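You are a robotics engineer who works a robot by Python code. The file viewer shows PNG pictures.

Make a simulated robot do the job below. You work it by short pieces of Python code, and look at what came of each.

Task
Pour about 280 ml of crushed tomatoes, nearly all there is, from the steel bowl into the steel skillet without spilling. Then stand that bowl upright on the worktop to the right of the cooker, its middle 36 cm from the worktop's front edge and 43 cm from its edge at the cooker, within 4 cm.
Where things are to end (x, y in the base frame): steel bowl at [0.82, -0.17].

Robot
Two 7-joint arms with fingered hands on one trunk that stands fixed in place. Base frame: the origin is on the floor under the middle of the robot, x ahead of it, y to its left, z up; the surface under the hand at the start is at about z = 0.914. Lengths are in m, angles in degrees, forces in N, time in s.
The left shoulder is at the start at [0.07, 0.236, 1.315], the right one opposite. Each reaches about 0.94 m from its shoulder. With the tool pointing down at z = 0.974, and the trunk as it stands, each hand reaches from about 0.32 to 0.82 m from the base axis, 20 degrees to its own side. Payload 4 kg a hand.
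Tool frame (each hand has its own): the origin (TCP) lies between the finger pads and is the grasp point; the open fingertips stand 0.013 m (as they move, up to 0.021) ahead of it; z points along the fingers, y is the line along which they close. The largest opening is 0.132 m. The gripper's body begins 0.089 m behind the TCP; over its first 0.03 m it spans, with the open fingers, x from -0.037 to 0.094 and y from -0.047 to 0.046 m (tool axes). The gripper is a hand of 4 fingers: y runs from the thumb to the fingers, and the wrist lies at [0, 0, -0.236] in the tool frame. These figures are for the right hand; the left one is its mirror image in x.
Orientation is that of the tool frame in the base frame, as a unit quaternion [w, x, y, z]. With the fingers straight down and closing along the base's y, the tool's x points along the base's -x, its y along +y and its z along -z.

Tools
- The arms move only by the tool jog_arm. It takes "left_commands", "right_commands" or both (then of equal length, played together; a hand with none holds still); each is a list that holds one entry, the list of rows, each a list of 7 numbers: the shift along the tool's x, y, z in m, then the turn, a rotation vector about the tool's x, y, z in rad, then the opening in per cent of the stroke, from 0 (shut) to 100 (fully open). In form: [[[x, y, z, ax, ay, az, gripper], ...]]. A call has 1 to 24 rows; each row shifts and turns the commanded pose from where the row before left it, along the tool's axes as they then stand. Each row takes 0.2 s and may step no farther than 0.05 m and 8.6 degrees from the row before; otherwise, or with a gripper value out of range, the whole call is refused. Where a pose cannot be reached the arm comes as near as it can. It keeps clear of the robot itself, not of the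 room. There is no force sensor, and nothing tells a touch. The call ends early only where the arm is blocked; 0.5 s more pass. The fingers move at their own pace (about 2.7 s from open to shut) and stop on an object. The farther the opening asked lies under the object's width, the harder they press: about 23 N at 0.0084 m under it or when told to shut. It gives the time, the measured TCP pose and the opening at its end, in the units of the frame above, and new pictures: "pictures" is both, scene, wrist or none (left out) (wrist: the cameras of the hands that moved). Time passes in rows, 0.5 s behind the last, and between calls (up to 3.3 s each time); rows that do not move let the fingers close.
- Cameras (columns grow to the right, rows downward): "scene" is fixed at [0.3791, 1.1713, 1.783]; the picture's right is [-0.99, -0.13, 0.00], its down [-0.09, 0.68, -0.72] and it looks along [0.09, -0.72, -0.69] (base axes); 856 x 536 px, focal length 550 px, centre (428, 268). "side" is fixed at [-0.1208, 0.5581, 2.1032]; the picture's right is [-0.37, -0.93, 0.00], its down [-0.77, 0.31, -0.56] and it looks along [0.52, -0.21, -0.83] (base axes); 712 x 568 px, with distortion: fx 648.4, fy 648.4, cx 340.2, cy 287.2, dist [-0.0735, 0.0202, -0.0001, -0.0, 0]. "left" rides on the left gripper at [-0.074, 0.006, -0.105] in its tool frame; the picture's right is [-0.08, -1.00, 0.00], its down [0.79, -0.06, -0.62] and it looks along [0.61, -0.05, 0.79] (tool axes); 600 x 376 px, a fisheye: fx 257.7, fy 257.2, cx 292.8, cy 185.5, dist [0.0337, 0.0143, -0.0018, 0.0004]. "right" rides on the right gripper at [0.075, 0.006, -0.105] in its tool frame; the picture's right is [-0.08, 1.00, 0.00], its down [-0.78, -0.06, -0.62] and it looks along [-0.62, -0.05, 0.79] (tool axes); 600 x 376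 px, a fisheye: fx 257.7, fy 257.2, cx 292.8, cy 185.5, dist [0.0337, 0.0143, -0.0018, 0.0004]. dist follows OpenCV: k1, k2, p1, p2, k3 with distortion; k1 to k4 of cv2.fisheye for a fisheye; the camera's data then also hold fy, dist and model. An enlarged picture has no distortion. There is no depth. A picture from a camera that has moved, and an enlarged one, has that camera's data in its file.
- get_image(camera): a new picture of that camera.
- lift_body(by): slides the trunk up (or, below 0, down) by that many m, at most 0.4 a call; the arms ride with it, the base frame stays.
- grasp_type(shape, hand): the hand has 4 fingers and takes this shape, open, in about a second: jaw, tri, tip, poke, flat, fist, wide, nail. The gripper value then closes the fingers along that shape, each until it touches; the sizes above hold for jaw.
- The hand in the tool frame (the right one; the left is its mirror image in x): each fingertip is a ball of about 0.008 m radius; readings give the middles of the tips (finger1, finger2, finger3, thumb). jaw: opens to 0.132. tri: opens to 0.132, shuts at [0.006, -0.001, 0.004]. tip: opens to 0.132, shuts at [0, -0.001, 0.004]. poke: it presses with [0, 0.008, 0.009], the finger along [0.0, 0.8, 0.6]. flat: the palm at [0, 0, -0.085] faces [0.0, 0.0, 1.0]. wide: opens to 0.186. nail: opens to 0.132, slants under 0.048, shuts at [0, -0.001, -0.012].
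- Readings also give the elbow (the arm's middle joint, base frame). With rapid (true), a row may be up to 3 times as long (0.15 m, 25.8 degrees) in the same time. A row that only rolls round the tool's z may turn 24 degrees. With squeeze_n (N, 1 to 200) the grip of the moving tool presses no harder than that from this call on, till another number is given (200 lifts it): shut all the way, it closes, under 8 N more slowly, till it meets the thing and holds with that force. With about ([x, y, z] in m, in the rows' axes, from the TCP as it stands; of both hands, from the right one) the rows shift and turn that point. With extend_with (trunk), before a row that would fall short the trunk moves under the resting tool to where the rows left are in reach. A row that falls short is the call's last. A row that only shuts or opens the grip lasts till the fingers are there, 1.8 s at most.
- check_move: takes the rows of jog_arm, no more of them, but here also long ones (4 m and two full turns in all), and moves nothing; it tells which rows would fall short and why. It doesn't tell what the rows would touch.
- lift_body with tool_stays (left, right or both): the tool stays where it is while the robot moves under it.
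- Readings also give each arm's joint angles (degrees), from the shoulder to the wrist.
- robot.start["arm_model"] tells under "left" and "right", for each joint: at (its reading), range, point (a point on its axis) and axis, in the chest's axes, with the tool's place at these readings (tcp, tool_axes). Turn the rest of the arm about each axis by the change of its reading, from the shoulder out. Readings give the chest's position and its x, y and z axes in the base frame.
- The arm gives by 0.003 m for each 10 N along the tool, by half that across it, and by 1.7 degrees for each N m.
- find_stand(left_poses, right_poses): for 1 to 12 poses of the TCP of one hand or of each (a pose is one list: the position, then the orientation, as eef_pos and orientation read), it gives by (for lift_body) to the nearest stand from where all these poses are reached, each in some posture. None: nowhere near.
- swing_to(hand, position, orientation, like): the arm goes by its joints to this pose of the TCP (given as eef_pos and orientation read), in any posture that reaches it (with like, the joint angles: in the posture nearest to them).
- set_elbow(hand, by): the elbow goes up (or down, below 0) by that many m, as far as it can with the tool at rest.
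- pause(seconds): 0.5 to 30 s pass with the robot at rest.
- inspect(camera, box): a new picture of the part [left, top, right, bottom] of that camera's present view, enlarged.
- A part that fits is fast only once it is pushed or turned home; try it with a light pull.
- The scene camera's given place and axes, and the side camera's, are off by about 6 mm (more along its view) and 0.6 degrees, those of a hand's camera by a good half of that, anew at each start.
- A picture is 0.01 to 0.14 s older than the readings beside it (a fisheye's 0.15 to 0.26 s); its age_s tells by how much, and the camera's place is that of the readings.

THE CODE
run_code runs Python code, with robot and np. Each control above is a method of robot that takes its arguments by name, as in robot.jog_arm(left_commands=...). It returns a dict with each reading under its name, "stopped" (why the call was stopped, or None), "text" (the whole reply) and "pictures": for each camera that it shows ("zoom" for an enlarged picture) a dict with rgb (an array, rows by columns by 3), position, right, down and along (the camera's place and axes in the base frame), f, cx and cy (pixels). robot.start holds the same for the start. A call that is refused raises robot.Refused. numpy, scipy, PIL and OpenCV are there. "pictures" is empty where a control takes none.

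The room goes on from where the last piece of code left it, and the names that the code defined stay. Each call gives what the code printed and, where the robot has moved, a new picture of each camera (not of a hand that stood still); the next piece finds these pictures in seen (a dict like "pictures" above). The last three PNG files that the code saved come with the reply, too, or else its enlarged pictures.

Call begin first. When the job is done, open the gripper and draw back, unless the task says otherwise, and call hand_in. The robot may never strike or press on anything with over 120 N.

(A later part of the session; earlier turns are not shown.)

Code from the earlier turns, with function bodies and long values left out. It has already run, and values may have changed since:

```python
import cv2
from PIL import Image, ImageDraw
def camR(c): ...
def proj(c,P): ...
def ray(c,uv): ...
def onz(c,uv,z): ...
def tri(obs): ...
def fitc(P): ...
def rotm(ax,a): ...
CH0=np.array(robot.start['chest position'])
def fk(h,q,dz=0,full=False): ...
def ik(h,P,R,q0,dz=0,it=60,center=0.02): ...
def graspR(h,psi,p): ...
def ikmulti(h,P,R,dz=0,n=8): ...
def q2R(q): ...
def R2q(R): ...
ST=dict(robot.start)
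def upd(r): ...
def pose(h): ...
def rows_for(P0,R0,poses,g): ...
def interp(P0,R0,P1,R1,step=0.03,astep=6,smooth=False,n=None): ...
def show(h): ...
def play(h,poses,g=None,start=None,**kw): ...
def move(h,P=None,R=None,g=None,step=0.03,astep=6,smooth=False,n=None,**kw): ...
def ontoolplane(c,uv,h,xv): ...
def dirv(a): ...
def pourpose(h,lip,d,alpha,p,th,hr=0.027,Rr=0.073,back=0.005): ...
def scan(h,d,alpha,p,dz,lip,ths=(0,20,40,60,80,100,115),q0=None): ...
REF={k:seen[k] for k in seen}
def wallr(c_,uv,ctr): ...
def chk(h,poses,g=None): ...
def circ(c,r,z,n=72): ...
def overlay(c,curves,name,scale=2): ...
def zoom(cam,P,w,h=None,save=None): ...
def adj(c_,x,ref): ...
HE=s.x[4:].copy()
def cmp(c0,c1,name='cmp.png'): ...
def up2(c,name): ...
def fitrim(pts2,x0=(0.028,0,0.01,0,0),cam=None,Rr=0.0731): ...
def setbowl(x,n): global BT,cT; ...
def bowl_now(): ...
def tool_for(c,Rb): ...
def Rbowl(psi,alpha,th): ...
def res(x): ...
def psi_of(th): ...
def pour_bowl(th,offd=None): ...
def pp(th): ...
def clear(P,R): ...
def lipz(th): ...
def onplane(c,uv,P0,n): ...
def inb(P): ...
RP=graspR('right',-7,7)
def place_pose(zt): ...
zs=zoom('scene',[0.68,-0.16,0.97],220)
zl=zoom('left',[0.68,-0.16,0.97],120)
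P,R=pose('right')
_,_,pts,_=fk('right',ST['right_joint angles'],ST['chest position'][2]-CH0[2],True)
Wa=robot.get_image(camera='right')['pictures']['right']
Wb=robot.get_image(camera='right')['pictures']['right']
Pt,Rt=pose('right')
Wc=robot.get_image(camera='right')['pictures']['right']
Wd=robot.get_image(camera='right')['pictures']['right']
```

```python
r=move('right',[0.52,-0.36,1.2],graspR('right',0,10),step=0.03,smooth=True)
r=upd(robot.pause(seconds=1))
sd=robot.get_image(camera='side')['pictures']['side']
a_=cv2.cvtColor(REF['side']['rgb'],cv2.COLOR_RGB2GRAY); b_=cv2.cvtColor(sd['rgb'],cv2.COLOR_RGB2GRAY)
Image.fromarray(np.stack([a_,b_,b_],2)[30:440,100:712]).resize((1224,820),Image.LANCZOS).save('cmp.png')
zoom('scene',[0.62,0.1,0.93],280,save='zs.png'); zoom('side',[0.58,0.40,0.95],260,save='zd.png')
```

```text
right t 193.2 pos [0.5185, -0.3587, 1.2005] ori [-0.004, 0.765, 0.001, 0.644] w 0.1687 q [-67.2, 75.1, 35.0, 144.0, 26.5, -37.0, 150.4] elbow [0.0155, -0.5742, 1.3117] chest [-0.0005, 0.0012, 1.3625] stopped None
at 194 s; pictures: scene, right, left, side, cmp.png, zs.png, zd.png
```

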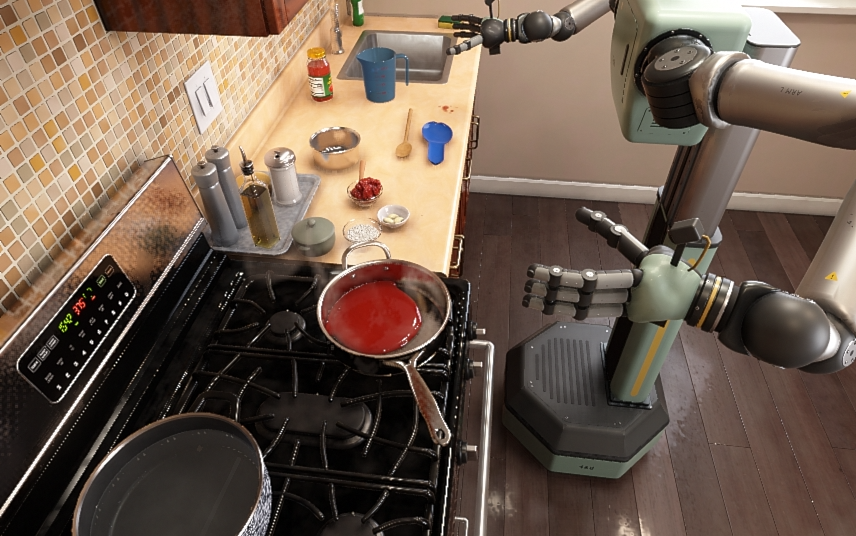

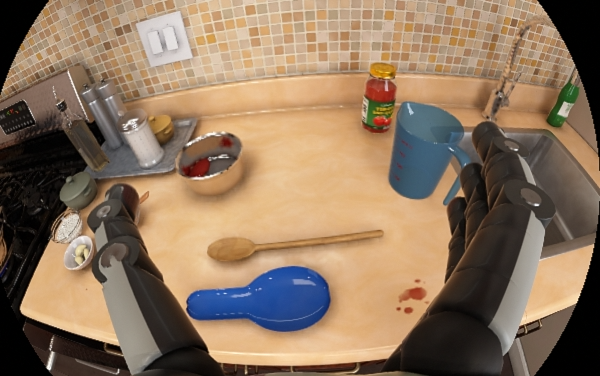

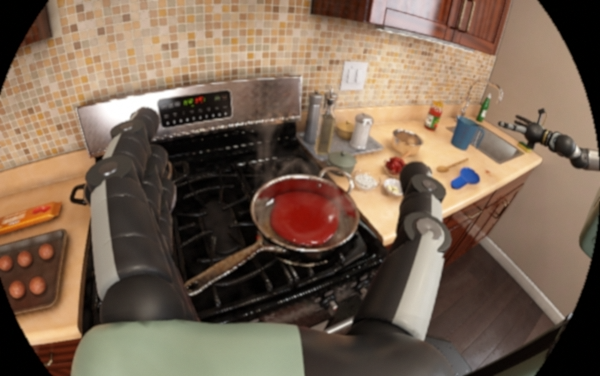

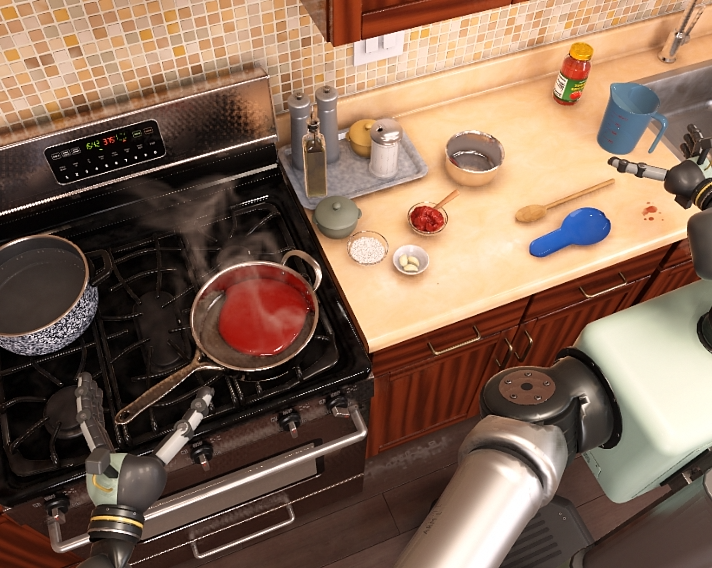

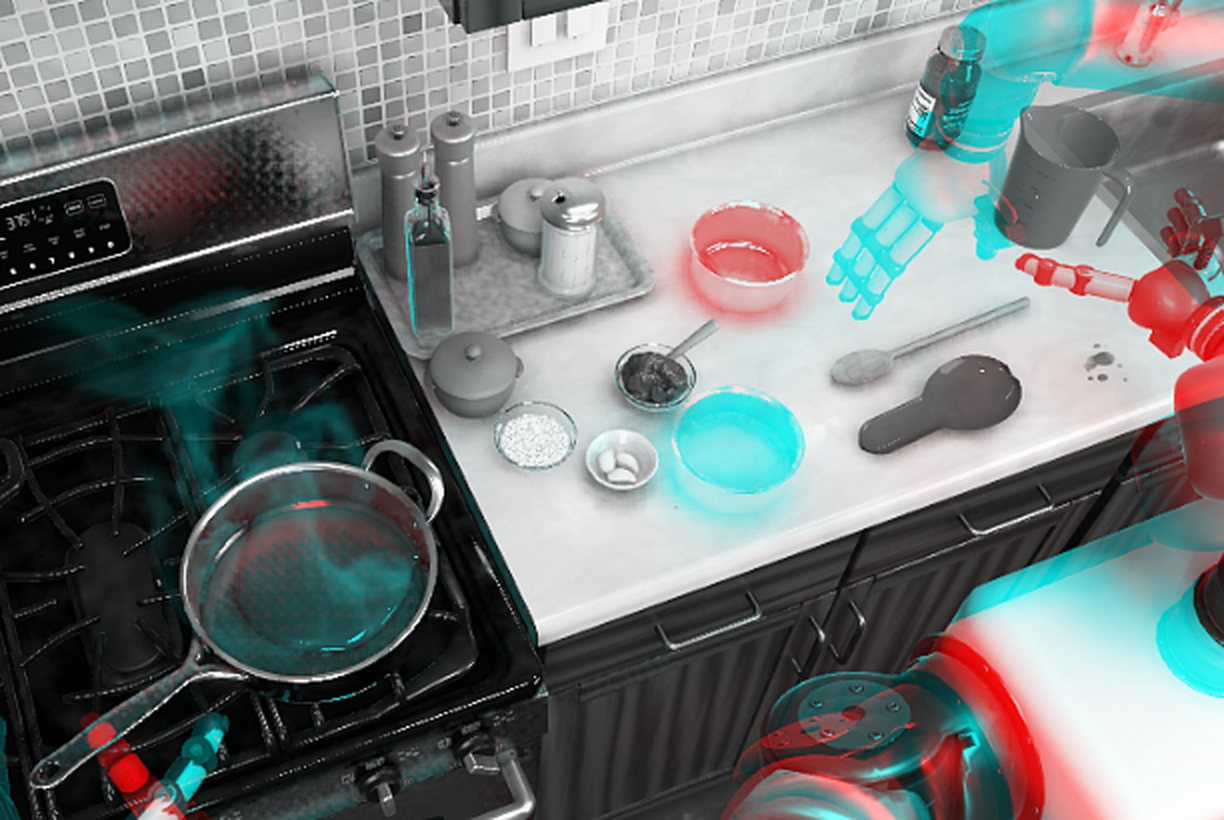

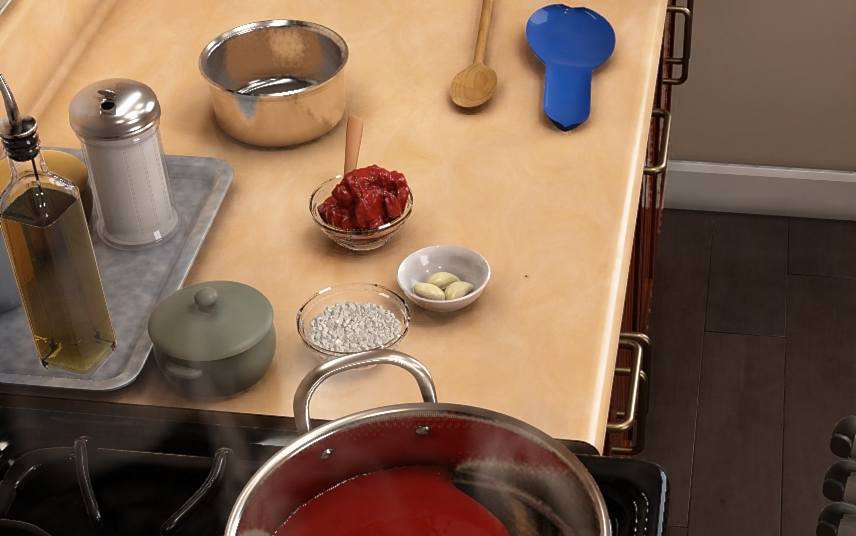

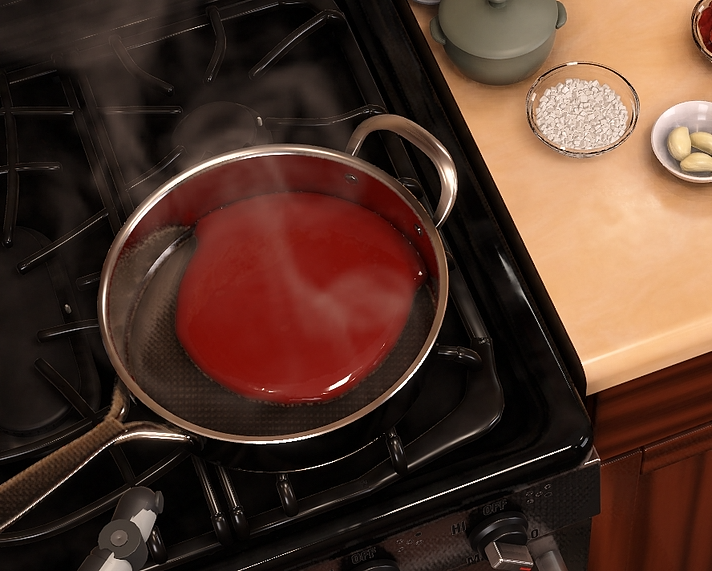

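Request:
hand_in()

```text
Handed in.
```

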